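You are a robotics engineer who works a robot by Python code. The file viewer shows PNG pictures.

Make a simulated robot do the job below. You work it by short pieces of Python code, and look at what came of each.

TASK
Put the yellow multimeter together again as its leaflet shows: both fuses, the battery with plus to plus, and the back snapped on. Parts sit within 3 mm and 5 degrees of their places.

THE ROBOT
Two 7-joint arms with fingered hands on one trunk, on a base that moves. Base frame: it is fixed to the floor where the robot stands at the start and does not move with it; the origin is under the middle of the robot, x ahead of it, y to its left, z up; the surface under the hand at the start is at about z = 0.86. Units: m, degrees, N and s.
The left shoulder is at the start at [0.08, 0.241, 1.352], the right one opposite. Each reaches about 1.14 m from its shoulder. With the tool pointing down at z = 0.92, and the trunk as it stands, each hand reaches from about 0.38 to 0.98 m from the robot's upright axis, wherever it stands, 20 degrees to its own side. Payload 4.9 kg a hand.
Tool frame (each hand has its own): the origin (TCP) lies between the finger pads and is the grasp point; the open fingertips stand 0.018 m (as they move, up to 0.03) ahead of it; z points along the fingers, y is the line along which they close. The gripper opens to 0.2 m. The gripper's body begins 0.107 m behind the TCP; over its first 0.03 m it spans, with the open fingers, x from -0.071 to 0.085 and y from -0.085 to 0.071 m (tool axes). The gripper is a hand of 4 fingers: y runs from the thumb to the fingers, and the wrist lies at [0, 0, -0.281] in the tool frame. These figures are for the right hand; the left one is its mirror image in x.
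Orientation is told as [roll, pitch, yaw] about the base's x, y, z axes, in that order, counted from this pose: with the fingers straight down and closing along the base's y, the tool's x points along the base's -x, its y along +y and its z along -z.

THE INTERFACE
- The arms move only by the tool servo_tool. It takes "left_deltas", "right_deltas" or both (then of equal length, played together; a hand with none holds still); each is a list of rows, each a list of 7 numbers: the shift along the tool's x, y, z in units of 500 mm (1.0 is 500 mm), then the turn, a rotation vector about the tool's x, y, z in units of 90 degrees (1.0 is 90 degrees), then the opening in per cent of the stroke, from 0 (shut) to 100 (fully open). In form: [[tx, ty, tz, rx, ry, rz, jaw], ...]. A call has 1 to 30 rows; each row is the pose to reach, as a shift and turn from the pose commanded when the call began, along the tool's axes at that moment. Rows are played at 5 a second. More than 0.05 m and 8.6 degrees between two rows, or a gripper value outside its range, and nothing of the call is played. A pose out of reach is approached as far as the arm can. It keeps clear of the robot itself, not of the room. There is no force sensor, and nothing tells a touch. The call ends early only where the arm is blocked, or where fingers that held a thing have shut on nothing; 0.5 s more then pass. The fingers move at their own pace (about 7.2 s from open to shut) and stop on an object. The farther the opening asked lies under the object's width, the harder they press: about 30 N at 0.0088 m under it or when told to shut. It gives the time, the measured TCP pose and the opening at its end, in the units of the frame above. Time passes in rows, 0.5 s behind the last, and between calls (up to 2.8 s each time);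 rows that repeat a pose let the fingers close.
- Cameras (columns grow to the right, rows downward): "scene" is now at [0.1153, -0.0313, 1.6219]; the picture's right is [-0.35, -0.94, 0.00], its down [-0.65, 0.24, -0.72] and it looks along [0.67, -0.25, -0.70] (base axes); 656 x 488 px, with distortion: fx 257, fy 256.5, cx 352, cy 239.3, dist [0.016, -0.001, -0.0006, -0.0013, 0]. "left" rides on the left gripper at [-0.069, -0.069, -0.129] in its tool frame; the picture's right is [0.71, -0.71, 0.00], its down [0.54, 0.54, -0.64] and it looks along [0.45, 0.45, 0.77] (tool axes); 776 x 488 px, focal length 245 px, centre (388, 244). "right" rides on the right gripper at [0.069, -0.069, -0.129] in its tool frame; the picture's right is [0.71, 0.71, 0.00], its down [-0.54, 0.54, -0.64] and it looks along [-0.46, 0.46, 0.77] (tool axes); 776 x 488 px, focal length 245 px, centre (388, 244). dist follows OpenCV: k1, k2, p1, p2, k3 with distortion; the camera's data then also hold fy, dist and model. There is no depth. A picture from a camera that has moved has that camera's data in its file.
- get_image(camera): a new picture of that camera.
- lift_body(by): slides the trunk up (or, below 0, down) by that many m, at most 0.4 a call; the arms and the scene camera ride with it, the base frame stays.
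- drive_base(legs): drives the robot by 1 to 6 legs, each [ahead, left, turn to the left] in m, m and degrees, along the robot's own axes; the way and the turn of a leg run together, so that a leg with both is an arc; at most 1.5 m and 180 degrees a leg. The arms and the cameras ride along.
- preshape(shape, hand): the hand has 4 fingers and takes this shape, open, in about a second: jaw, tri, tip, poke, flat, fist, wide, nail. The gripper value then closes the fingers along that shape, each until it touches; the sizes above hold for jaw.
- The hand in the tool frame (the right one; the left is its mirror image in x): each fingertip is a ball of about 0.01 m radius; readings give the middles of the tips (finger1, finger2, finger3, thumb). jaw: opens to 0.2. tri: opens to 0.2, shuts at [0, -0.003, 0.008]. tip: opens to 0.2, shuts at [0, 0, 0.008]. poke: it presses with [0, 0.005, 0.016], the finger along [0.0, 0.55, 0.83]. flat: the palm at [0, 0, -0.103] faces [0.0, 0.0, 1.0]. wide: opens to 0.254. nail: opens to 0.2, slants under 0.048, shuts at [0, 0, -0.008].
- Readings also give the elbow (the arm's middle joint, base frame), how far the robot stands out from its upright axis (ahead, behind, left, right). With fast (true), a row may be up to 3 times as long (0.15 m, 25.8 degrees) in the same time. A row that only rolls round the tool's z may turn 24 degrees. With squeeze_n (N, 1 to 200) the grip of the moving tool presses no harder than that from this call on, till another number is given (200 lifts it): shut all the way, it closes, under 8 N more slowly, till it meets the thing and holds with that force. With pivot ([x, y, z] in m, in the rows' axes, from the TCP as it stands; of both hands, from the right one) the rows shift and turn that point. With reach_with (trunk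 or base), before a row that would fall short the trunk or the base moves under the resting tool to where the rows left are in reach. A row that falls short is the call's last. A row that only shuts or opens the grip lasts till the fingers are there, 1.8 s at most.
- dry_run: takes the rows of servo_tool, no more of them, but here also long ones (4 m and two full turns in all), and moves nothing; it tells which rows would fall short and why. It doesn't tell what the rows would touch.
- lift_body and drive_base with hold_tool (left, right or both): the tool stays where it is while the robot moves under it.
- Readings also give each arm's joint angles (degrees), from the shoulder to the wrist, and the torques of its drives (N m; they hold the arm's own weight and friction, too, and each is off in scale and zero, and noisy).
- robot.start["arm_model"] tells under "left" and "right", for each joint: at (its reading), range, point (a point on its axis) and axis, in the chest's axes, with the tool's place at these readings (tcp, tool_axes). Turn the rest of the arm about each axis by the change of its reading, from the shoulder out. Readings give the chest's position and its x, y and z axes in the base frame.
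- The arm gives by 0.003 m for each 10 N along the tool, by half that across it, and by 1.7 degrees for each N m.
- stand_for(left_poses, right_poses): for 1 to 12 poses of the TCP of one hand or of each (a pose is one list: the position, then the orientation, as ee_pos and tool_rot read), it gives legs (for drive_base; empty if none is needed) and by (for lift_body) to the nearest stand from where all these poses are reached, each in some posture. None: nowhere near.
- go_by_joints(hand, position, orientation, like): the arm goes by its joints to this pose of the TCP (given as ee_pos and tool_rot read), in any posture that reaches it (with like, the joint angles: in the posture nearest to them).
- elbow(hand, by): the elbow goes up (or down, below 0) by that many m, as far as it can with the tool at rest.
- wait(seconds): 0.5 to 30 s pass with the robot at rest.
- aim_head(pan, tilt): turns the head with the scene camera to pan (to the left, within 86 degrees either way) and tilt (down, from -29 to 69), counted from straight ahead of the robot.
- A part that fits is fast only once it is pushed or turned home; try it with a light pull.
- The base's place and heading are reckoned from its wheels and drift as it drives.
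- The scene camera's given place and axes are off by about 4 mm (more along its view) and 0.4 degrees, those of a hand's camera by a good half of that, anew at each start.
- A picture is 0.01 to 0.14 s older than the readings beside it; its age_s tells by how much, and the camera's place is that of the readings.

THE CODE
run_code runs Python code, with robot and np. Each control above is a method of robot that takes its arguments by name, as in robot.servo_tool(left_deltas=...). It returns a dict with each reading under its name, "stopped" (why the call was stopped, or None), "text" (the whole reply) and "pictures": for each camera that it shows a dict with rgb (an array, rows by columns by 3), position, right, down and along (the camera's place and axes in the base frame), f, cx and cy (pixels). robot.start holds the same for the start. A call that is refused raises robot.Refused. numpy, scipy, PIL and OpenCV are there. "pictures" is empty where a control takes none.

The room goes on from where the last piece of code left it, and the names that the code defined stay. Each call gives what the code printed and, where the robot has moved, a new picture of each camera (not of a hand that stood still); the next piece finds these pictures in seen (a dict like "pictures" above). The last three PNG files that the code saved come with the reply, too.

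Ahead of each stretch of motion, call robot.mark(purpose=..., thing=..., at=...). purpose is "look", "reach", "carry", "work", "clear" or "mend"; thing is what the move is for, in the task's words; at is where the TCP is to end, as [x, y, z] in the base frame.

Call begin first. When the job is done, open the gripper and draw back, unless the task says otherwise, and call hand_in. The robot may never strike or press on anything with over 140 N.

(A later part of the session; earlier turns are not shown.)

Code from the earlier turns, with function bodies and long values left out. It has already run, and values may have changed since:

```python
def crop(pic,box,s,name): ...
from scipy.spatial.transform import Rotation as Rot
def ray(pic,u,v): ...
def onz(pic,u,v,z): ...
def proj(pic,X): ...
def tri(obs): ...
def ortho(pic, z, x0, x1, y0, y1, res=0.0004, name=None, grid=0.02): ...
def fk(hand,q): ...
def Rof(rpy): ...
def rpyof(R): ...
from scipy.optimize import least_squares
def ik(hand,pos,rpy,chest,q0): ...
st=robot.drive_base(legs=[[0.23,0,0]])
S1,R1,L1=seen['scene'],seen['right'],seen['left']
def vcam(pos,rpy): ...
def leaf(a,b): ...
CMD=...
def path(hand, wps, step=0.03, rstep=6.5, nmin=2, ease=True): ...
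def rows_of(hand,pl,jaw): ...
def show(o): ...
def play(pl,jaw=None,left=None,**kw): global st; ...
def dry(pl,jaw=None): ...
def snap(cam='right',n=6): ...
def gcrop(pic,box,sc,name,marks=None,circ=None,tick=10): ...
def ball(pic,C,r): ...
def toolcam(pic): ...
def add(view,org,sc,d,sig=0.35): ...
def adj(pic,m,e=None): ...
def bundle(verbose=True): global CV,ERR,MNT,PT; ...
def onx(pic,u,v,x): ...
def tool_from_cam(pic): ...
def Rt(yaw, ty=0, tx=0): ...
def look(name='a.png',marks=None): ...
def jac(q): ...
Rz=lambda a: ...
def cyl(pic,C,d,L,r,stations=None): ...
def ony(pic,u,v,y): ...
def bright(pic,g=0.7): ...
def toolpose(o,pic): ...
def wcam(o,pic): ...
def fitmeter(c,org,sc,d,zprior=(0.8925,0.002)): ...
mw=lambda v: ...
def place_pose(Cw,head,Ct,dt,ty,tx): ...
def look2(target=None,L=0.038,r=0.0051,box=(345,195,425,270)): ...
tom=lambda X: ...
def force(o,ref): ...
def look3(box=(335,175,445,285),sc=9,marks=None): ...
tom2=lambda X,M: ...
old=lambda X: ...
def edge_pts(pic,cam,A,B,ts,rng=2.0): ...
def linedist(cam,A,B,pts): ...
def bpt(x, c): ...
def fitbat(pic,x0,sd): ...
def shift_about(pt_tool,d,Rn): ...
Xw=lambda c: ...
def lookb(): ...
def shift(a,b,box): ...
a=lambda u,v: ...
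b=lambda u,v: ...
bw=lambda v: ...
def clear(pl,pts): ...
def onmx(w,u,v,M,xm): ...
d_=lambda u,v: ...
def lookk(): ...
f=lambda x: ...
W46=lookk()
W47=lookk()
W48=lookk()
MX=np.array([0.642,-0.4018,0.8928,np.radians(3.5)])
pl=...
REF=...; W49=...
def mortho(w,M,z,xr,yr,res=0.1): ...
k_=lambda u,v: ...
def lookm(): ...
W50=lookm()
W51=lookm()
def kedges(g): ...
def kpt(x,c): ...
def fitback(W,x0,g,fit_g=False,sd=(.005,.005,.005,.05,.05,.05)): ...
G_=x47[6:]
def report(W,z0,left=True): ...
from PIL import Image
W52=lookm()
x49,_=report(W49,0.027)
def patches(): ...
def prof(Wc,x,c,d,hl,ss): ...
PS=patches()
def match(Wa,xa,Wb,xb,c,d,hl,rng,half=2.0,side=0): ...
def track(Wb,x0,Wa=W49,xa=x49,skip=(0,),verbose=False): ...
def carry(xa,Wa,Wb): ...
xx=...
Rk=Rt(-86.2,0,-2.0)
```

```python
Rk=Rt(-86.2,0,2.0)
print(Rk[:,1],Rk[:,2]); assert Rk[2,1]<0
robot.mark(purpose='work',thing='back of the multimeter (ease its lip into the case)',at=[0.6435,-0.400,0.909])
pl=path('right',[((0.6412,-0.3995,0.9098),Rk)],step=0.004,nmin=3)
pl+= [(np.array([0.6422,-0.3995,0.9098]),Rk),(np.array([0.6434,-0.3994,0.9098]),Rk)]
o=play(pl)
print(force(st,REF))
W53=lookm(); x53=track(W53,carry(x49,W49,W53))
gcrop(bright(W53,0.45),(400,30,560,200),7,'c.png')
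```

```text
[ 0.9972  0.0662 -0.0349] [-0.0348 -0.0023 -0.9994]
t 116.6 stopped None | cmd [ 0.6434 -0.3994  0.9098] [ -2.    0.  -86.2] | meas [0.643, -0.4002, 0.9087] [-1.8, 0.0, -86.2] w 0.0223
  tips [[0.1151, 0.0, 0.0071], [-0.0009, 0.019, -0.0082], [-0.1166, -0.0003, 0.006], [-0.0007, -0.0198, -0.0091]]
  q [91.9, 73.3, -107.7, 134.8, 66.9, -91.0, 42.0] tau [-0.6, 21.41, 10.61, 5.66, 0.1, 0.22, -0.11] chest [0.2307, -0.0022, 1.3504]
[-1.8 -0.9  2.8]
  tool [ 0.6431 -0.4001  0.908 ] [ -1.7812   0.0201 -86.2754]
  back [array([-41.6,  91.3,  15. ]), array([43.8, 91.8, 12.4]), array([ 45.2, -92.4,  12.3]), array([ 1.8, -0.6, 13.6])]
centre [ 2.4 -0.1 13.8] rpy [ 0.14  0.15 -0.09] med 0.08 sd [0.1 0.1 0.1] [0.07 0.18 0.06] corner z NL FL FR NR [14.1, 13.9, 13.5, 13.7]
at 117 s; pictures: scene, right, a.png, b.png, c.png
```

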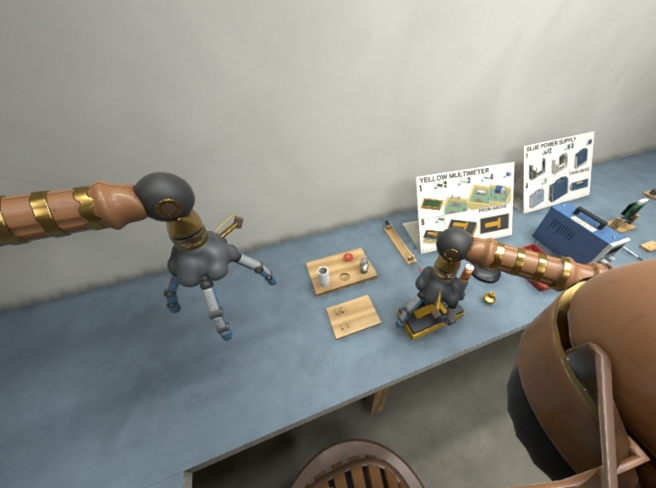

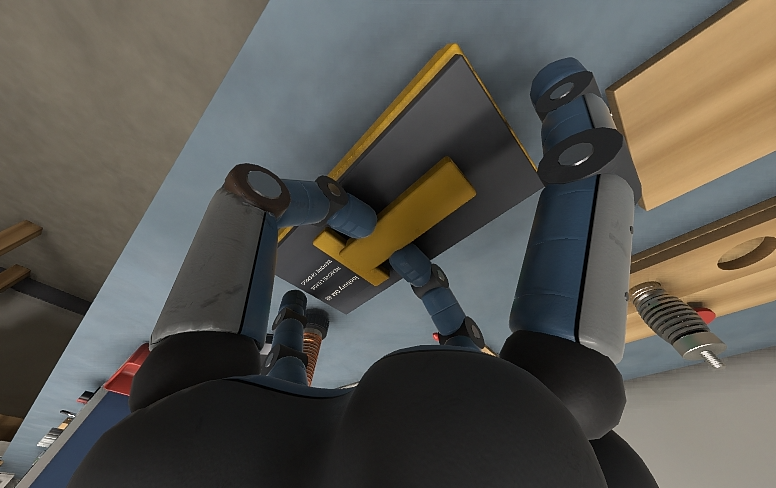

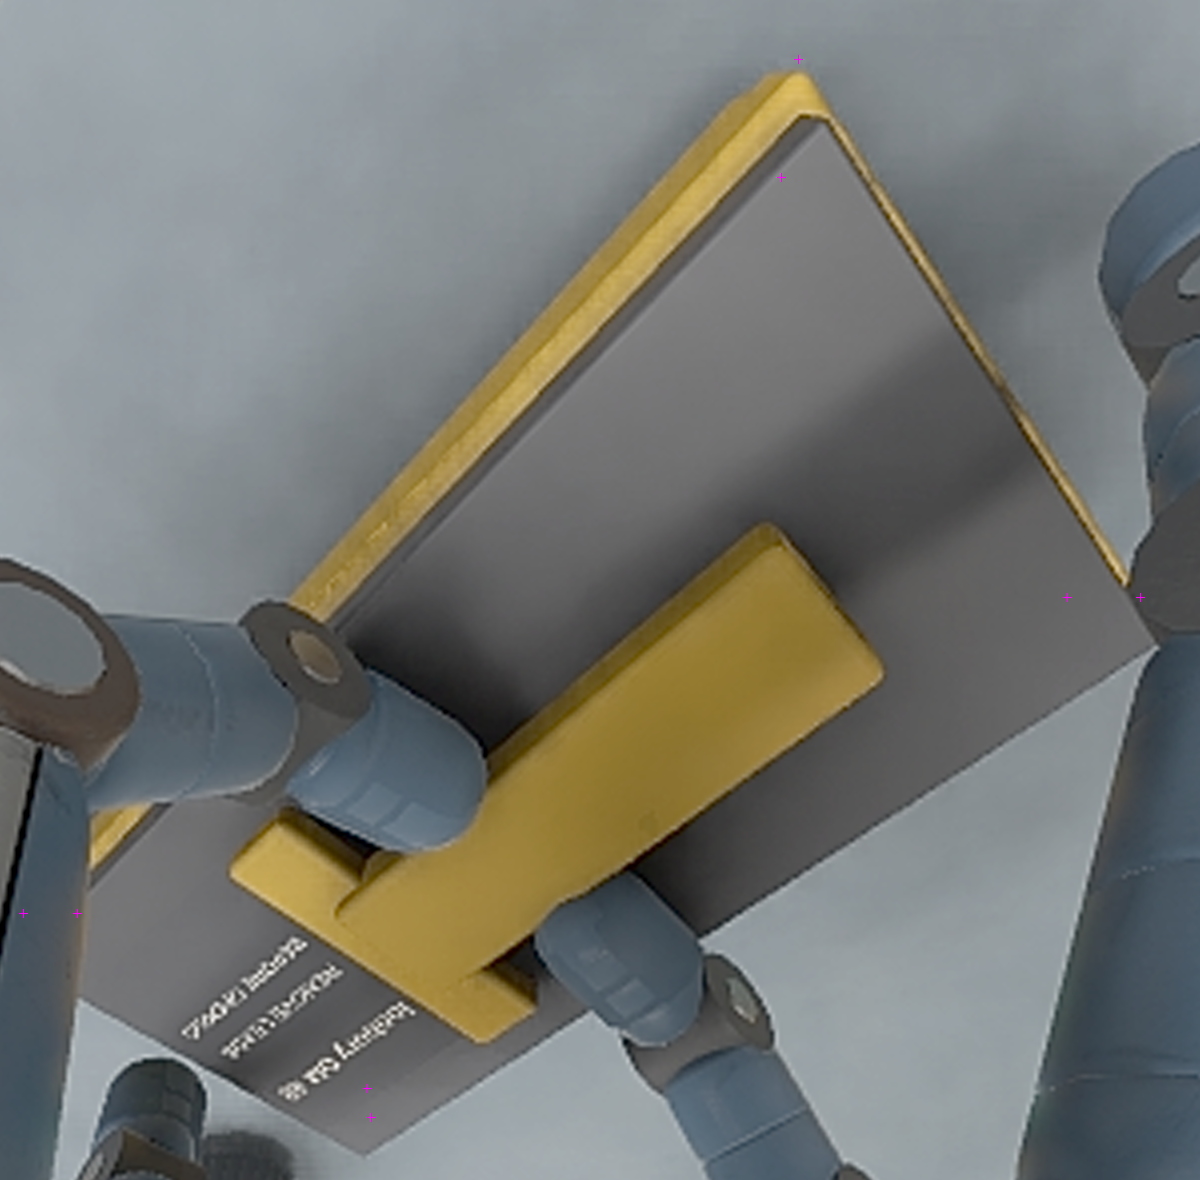

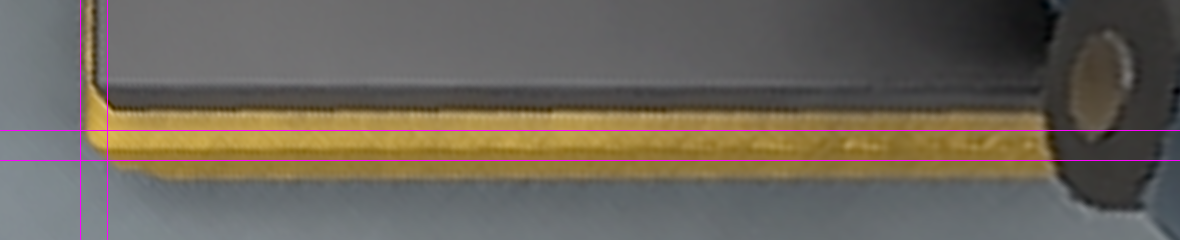

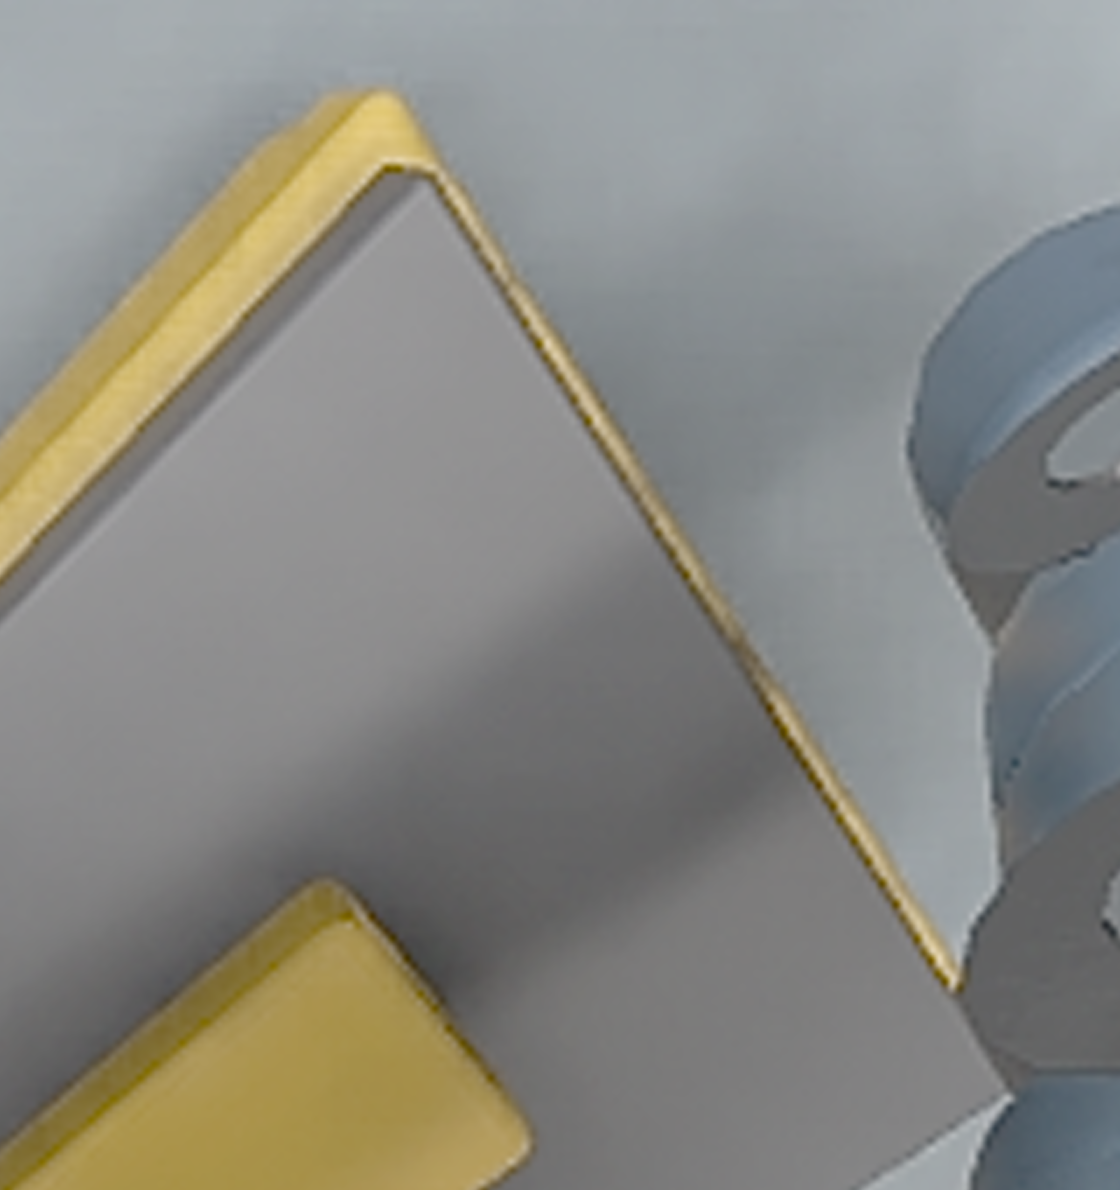

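```python
robot.mark(purpose='work',thing='back of the multimeter (snap it on)',at=[0.6425,-0.400,0.905])
o=play(path('right',[((0.6428,-0.3990,0.8965),Rt(-86.2))],step=0.003,nmin=4))
print(force(st,REF))
W54=lookm(); x54=track(W54,x53)
gcrop(bright(W54,0.45),(400,30,560,200),7,'c.png')
```

```text
t 118.0 stopped None | cmd [ 0.6428 -0.399   0.8965] [  0.    0.  -86.2] | meas [0.6433, -0.3999, 0.906] [0.1, -0.1, -86.3] w 0.0277
  tips [[0.1151, 0.0, 0.0071], [-0.0006, 0.0202, -0.011], [-0.1166, -0.0003, 0.006], [-0.0002, -0.0209, -0.0116]]
  q [93.1, 72.8, -108.5, 135.4, 64.8, -89.8, 41.5] tau [-1.93, 17.52, 1.83, 0.73, 0.14, 0.59, -0.12] chest [0.2285, -0.0003, 1.3502]
[-3.2 -1.8 30.5]
  tool [ 0.6428 -0.3999  0.9061] [  0.0441  -0.0956 -86.3407]
  back [array([-41.7,  91.5,  11.6]), array([43.7, 91.9, 11.6]), array([ 44.9, -92.3,  12. ]), array([ 1.6, -0.4, 11.8])]
centre [ 2.3 -0.1 13.9] rpy [-0.04 -0.07 -0.33] med 0.03 sd [0.1 0.1 0.1] [0.06 0.13 0.04] corner z NL FL FR NR [13.8, 13.9, 14.0, 13.9]
at 118 s; pictures: scene, right, a.png, b.png, c.png
```

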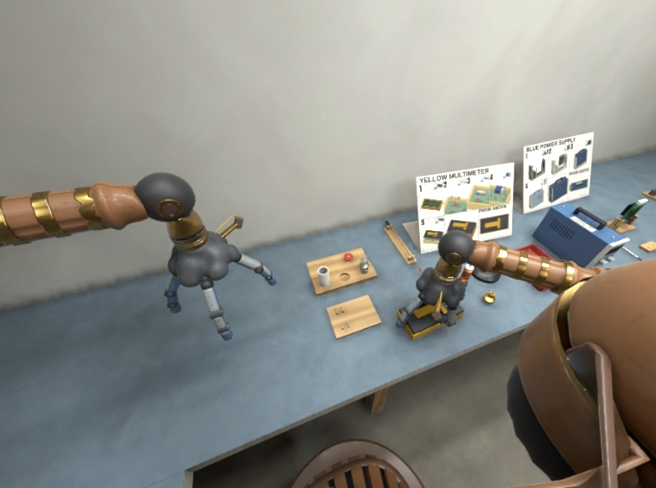

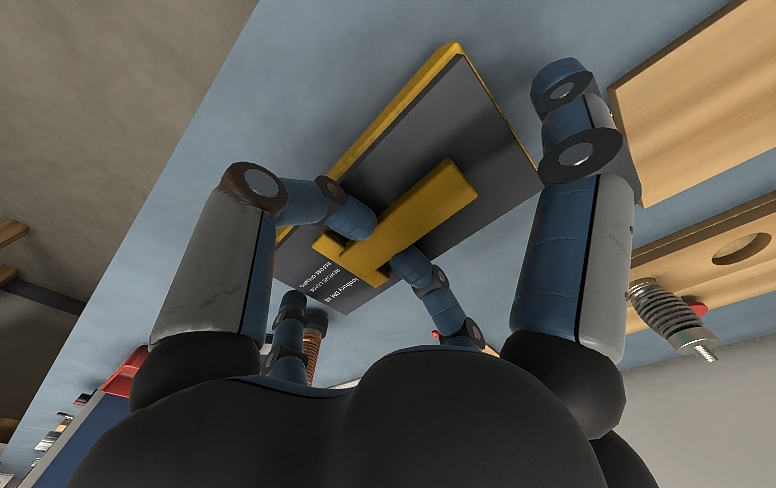

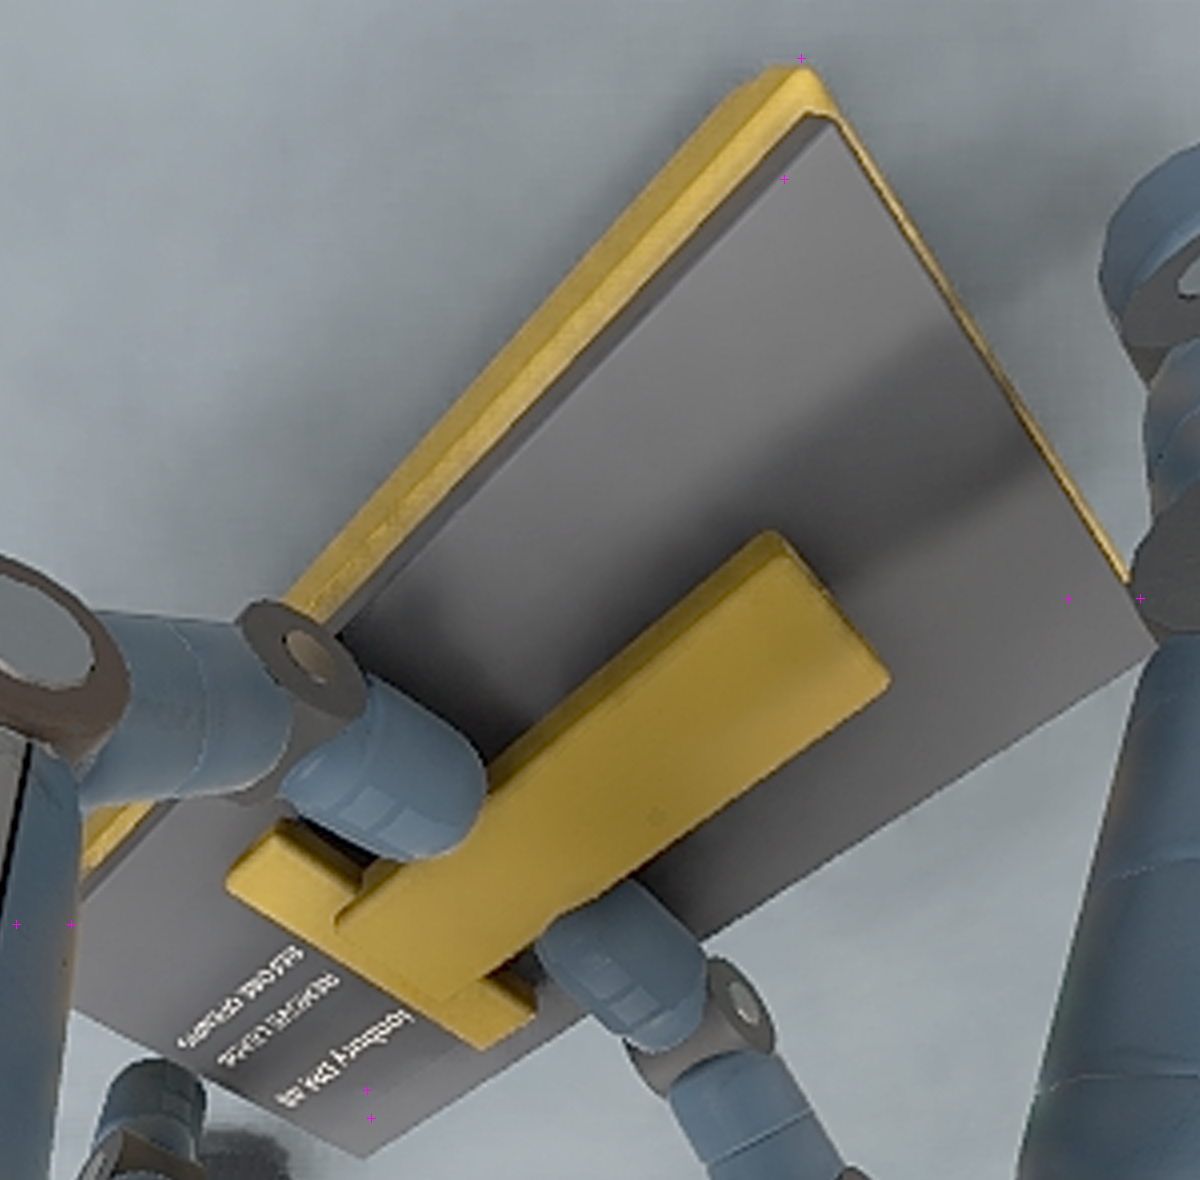

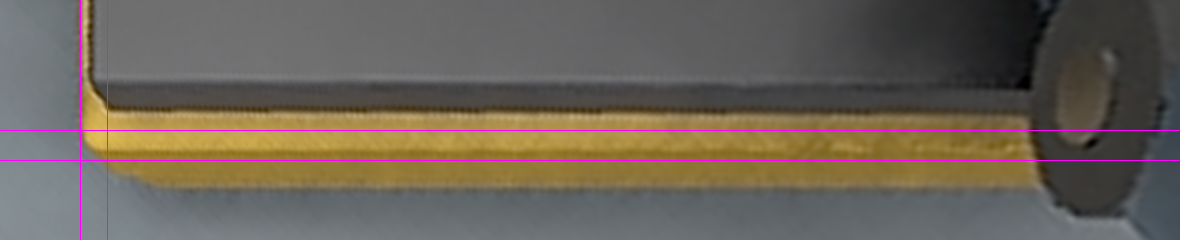

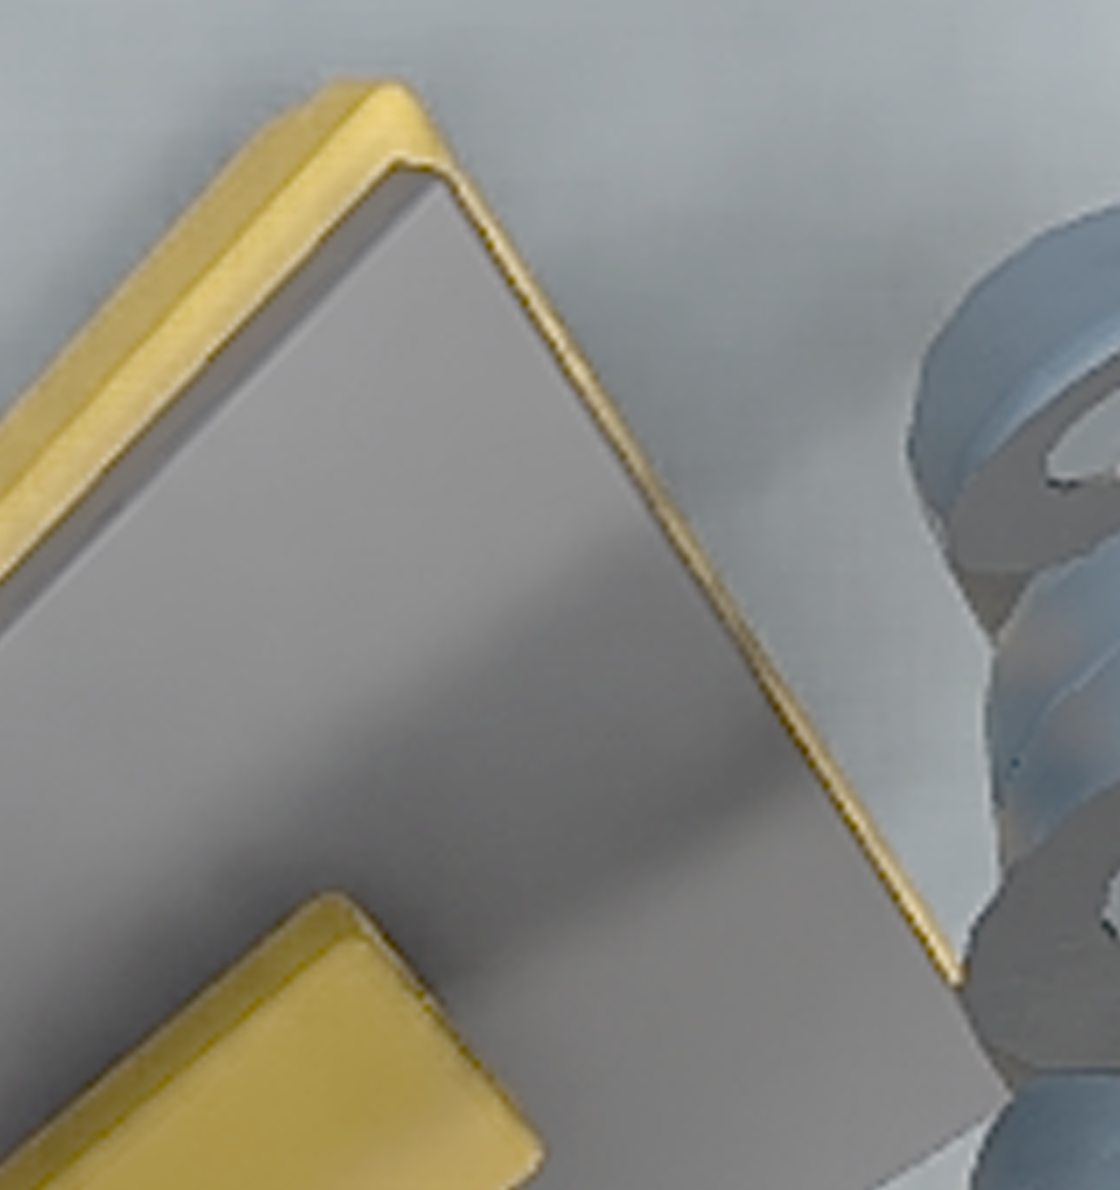

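```python
robot.mark(purpose='work',thing='back of the multimeter (light pull to check the snap)',at=[0.6432,-0.400,0.911])
o=play(path('right',[((0.6432,-0.3993,0.9125),Rt(-86.2))],step=0.004,nmin=4),squeeze_n=12)
print(force(st,REF))
W55=lookm(); x55=track(W55,x54)
gcrop(bright(W55,0.45),(400,30,560,200),7,'c.png')
```

```text
t 119.3 stopped None | cmd [ 0.6432 -0.3993  0.9125] [  0.    0.  -86.2] | meas [0.6429, -0.4003, 0.909] [-0.1, 0.1, -86.2] w 0.0232
  tips [[0.1151, 0.0, 0.0071], [0.0001, 0.0195, -0.0087], [-0.1166, -0.0003, 0.006], [-0.0003, -0.0207, -0.0086]]
  q [93.0, 73.0, -108.0, 135.8, 65.4, -90.2, 41.8] tau [-0.79, 22.88, 12.02, 6.91, 0.29, -0.33, -0.1] chest [0.2301, -0.0027, 1.3515]
[-0.1 -0.3 -3.8]
  tool [ 0.6433 -0.4001  0.9082] [ -0.1412   0.0608 -86.3188]
  back [array([-41.2,  91.4,  14.1]), array([44.2, 91.8, 13.9]), array([ 45.5, -92.4,  13.7]), array([ 2.1, -0.5, 13.9])]
centre [ 2.8  0.  13.3] rpy [ 0.11 -0.07  0.32] med 0.01 sd [0.1 0.1 0.1] [0.06 0.12 0.04] corner z NL FL FR NR [13.5, 13.6, 13.2, 13.1]
at 119 s; pictures: scene, right, a.png, b.png, c.png
```

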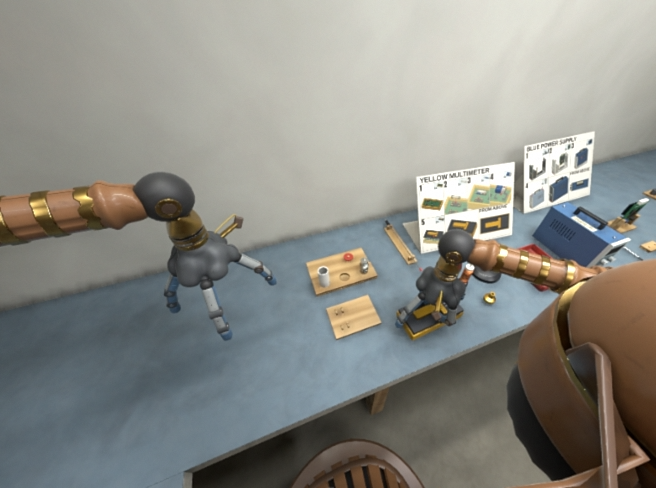

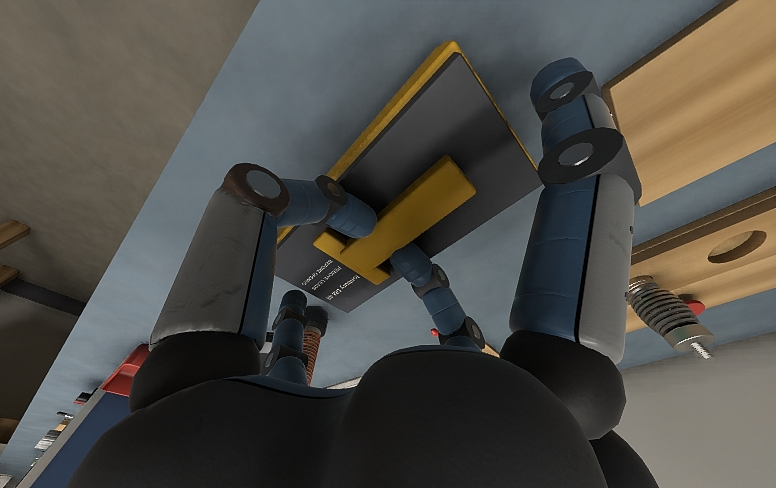

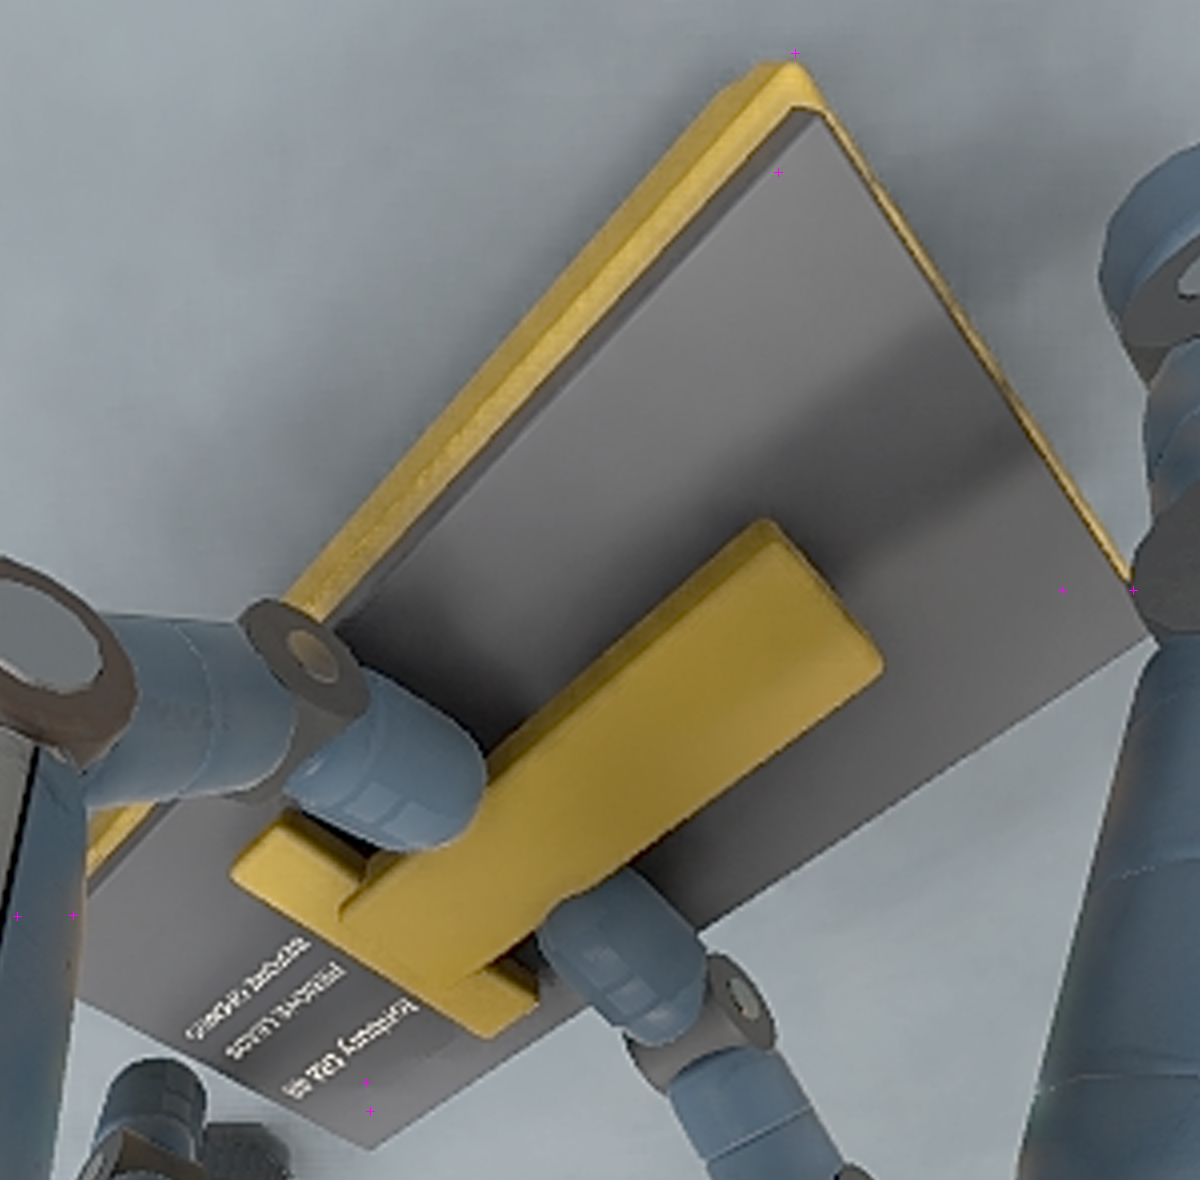

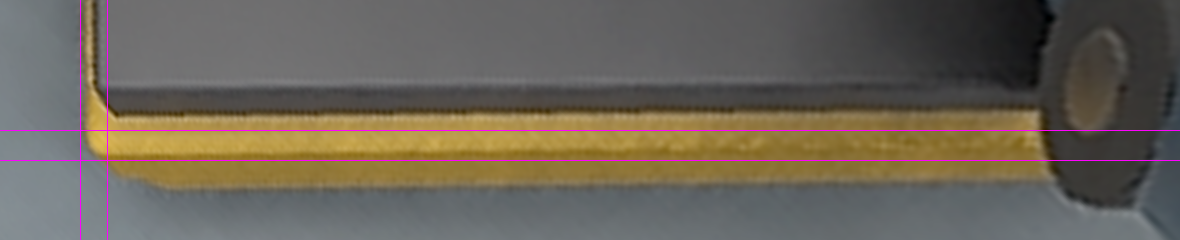

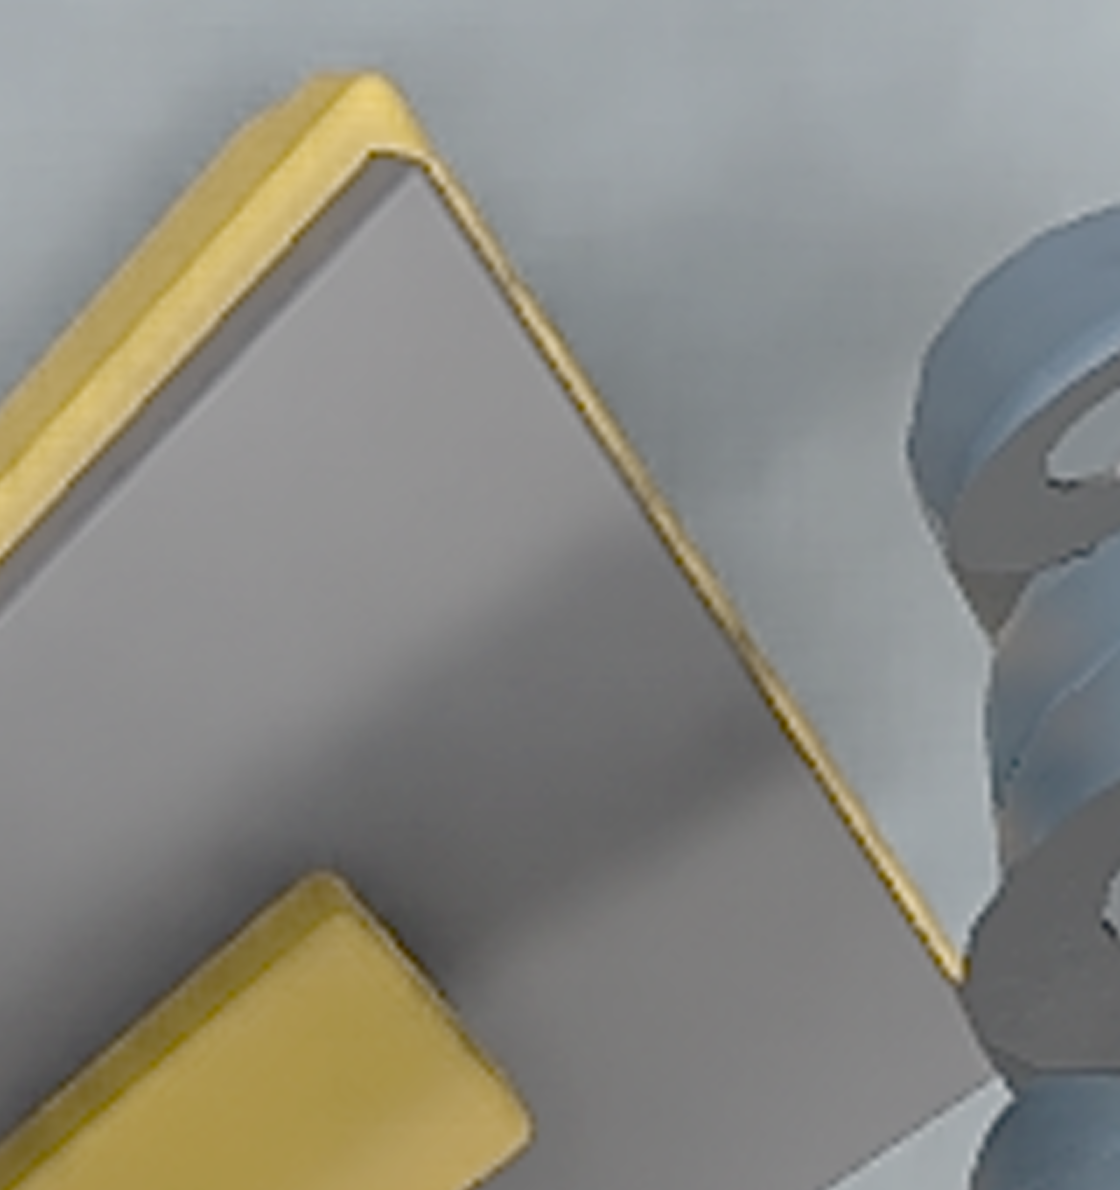

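```python
o=play(path('right',[((0.6432,-0.3993,0.9162),Rt(-86.2))],step=0.004,nmin=2))
print(force(st,REF))
W56=lookm(); x56=track(W56,carry(x55,W55,W56))
gcrop(bright(W56,0.45),(400,30,560,200),7,'c.png')
print('case corner shift',shift(W55,W56,(432,34,466,50)),'stand shift',shift(W55,W56,(430,145,485,205)),'board shift',shift(W55,W56,(630,180,670,215)))
```

```text
t 120.1 stopped None | cmd [ 0.6432 -0.3993  0.9162] [  0.    0.  -86.2] | meas [0.6433, -0.3999, 0.9135] [-0.1, 0.0, -86.2] w 0.0228
  tips [[0.1151, 0.0, 0.0071], [0.0001, 0.0195, -0.0087], [-0.1166, -0.0003, 0.006], [-0.0003, -0.0207, -0.0086]]
  q [93.0, 73.2, -107.5, 136.1, 65.8, -90.4, 42.0] tau [-0.61, 22.87, 12.09, 6.12, 0.3, -0.31, -0.16] chest [0.2302, -0.0026, 1.3517]
[-0.4  0.  -2.8]
  tool [ 0.6433 -0.3994  0.9132] [ -0.1098  -0.0233 -86.2651]
  back [array([-41.3,  92. ,  18.9]), array([44.1, 92.4, 18.8]), array([ 45.6, -91.8,  18.8]), array([ 2.2,  0.1, 18.9])]
centre [ 2.8  1.1 18.4] rpy [ 1.85 -0.65  1.22] med 0.08 sd [0.1 0.1 0.1] [0.07 0.15 0.05] corner z NL FL FR NR [20.9, 21.9, 15.9, 15.0]
case corner shift [ 0.19 -2.53] stand shift [0.27 0.25] board shift [-0.4  -3.25]
at 120 s; pictures: scene, right, a.png, b.png, c.png
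```

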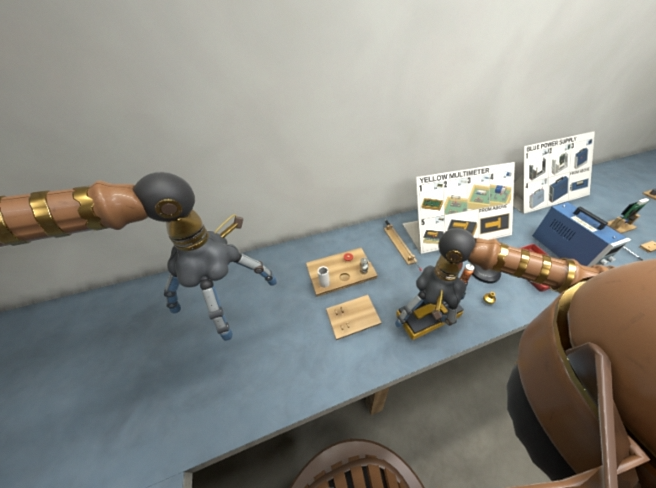

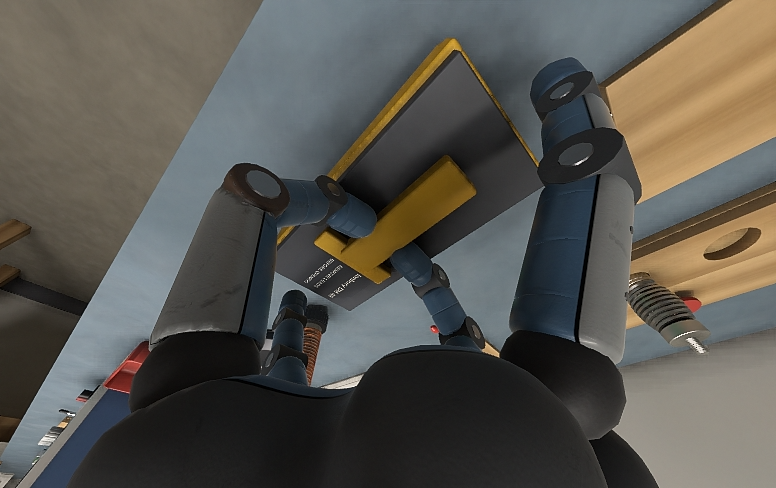

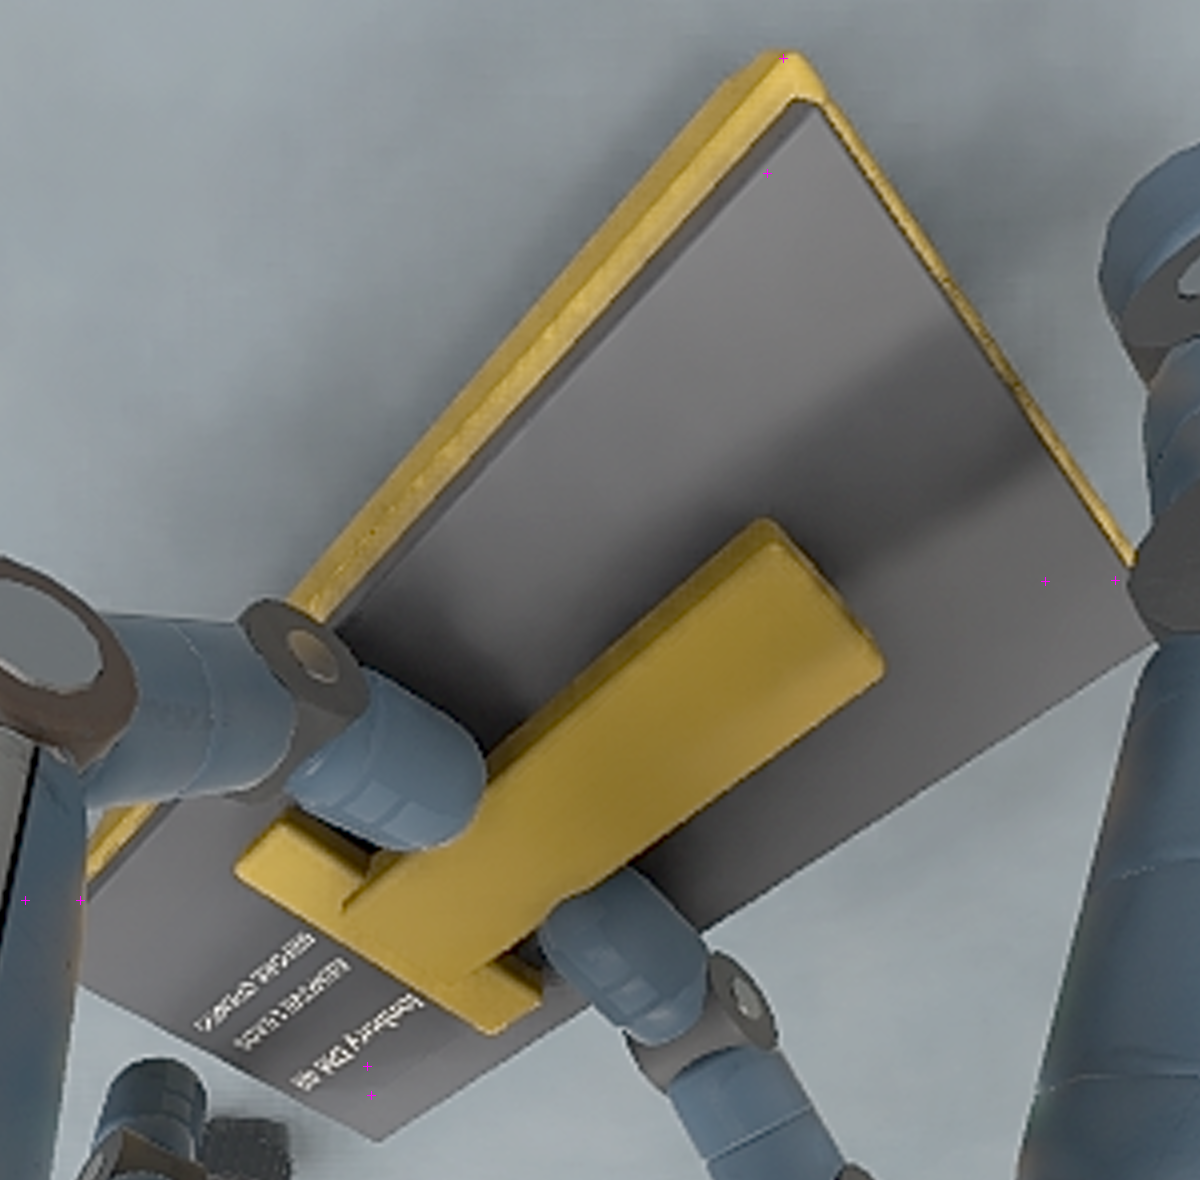

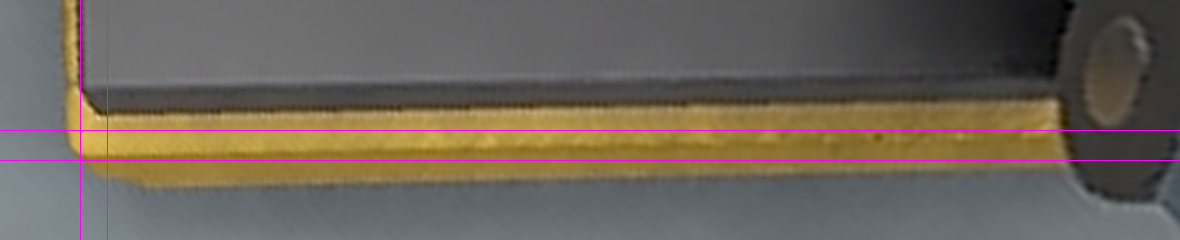

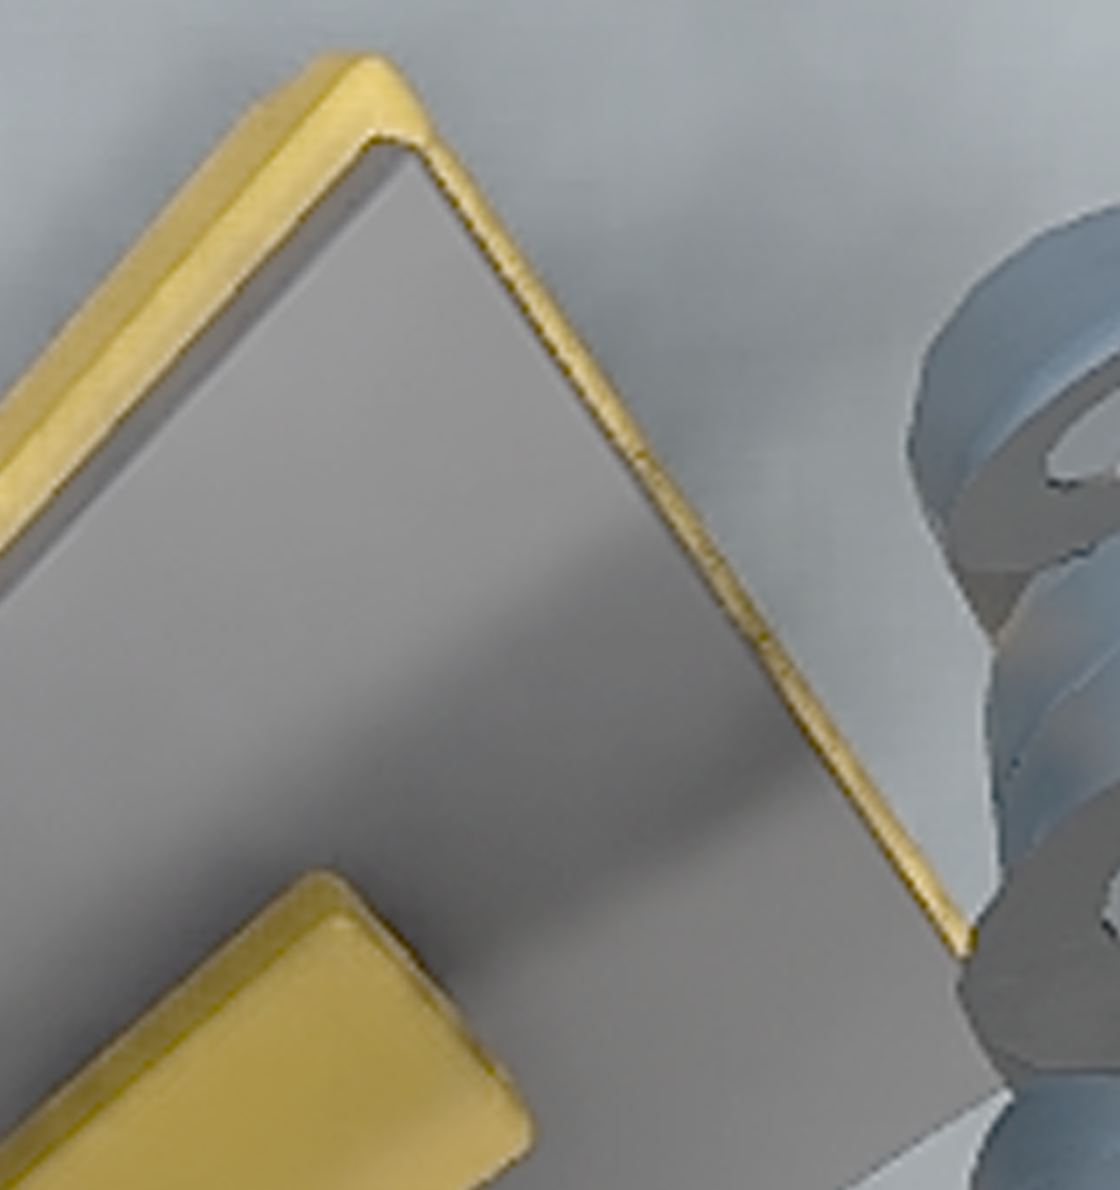

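```python
robot.mark(purpose='carry',thing='yellow multimeter (set it down after the check)',at=[0.6432,-0.400,0.908])
o=play(path('right',[((0.6432,-0.3993,0.9090),Rt(-86.2))],step=0.003,nmin=3))
print(force(st,REF))
Wd=wcam(st,snap()); xd=track(Wd,x55)
assert tom(xd[:3])[2]<14.8
robot.mark(purpose='clear',thing='yellow multimeter',at=[0.655,-0.395,1.07])
o=play([tuple(CMD['right'])],jaw=19)
assert st['right_width']>0.031
pl=path('right',[((0.6432,-0.3993,0.94),Rt(-86.2)),((0.655,-0.395,1.07),Rt(-86.2))],step=0.025,nmin=4)
o=play(pl,jaw=[19 if p[2]<0.93 else 100 for p,R in pl])
W57=wcam(st,snap()); 
uv=proj(W57,[xd[:3]])[0];print(uv)
gcrop(bright(W57,0.6),(uv[0]-80,max(0,uv[1]-110),uv[0]+80,uv[1]+70),6,'a.png')
```

```text
t 121.2 stopped None | cmd [ 0.6432 -0.3993  0.909 ] [  0.    0.  -86.2] | meas [0.6433, -0.4015, 0.9084] [-0.1, 0.0, -86.1] w 0.0229
  tips [[0.1151, 0.0, 0.0071], [0.0008, 0.0188, -0.0086], [-0.1166, -0.0003, 0.006], [-0.0003, -0.0207, -0.0086]]
  q [92.9, 73.3, -108.2, 135.5, 65.4, -89.7, 41.7] tau [0.2, 22.69, 9.65, 4.53, -0.03, -0.22, -0.13] chest [0.2294, -0.0021, 1.352]
[-1.   1.1  4.8]
centre [ 2.8 -1.2 13.9] rpy [0.11 0.01 1.12] med 0.09 sd [0.1 0.1 0.1] [0.09 0.18 0.07] corner z NL FL FR NR [14.1, 14.1, 13.8, 13.8]
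t 122.7 stopped None | cmd [ 0.6432 -0.3993  0.909 ] [  0.    0.  -86.2] | meas [0.6431, -0.4019, 0.9089] [-0.1, 0.0, -86.2] w 0.0427
  tips [[0.1463, -0.0003, -0.0135], [0.0, 0.031, -0.0077], [-0.1454, 0.0002, -0.0128], [0.0003, -0.0317, -0.0087]]
  q [92.9, 73.3, -108.2, 135.5, 65.4, -89.7, 41.7] tau [-0.84, 21.72, 9.26, 4.74, 0.18, -0.17, -0.1] chest [0.2293, -0.002, 1.352]
t 125.0 stopped None | cmd [ 0.655 -0.395  1.07 ] [  0.    0.  -86.2] | meas [0.6561, -0.3992, 1.069] [-0.1, 0.0, -86.2] w 0.1996
  tips [[0.1464, 0.0, -0.0142], [0.001, 0.1095, 0.0082], [-0.1454, 0.0002, -0.0128], [0.0013, -0.1101, 0.0086]]
  q [88.7, 82.6, -86.3, 139.2, 87.8, -98.0, 46.5] tau [0.07, 23.56, 11.02, 0.53, 0.23, -0.3, -0.15] chest [0.2299, -0.0022, 1.3521]
[376.2973 143.1364]
at 125 s; pictures: scene, right, a.png
```

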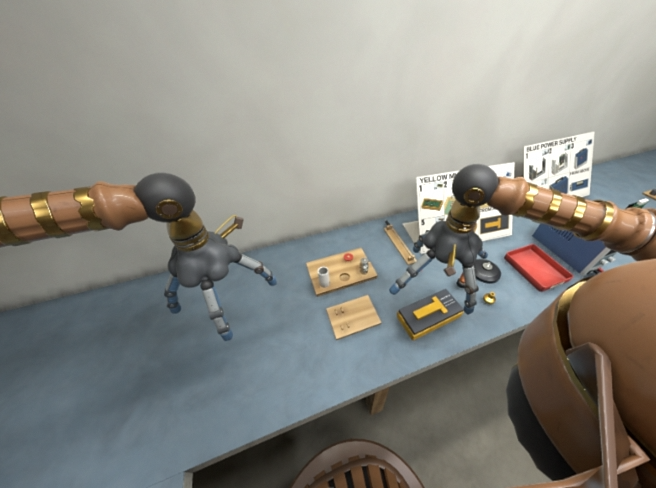

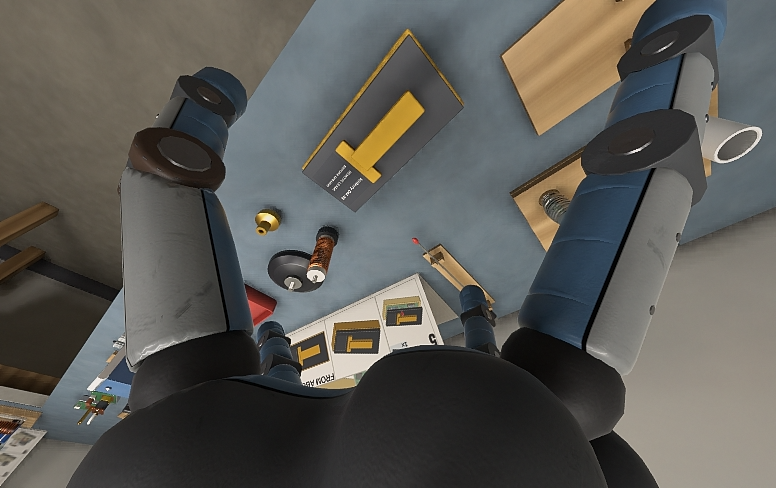

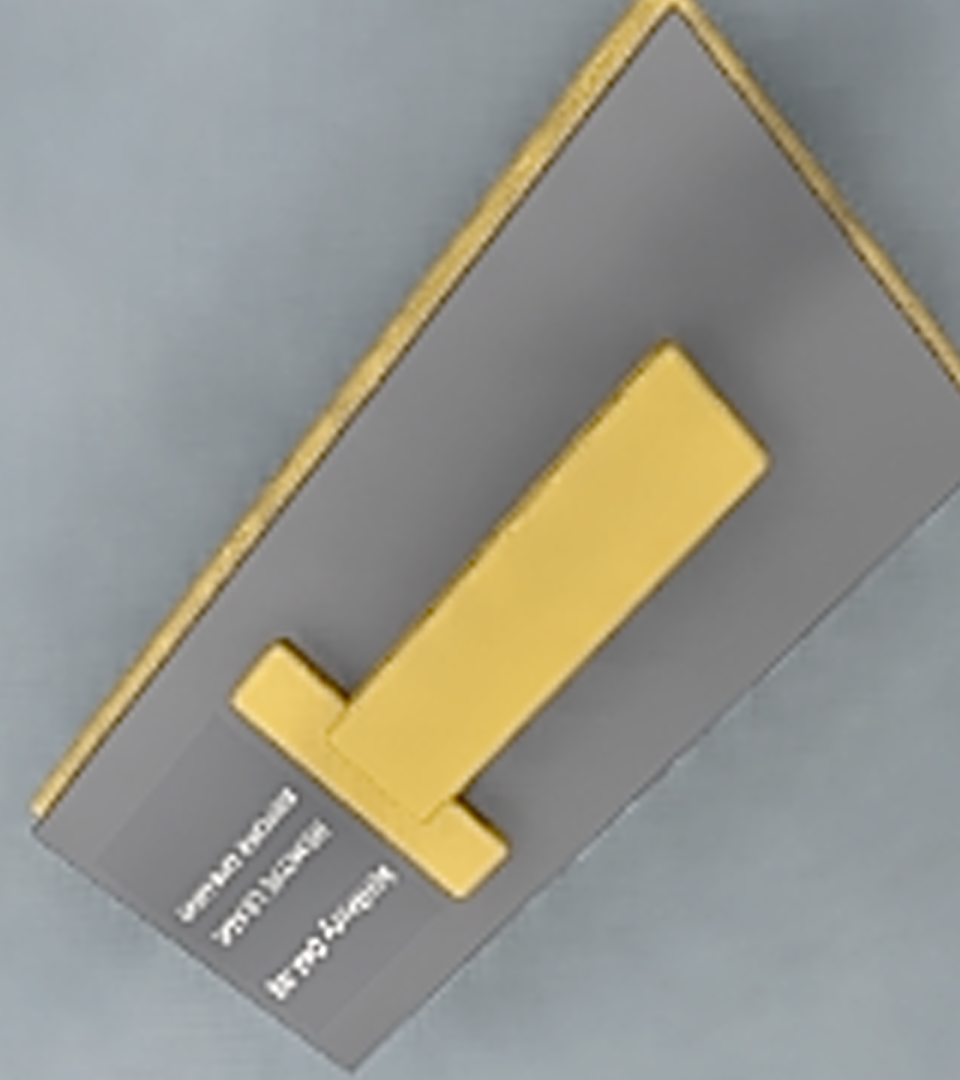

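```python
SF=snap('scene',6)
box=(290,130,656,360)
gcrop(S1,box,3.5,'t1.png');gcrop(SF,box,3.5,'t2.png')
Image.fromarray(np.vstack([np.array(Image.open('t1.png')),np.array(Image.open('t2.png'))])).save('a.png')
gcrop(W57,(280,265,450,395),7,'t3.png');Image.open('t3.png').rotate(180).save('b.png')
cn=[kpt(xd,(sx*G_[0],sy*G_[1],0)) for sx,sy in((-1,1),(1,1),(1,-1),(-1,-1))]
gcrop(bright(W57,0.7),(290,15,480,225),5,'c.png',marks=proj(W57,cn))
import os
for f in('t1.png','t2.png','t3.png'): os.remove(f)
```

```text
at 125 s; pictures: a.png, b.png, c.png
```

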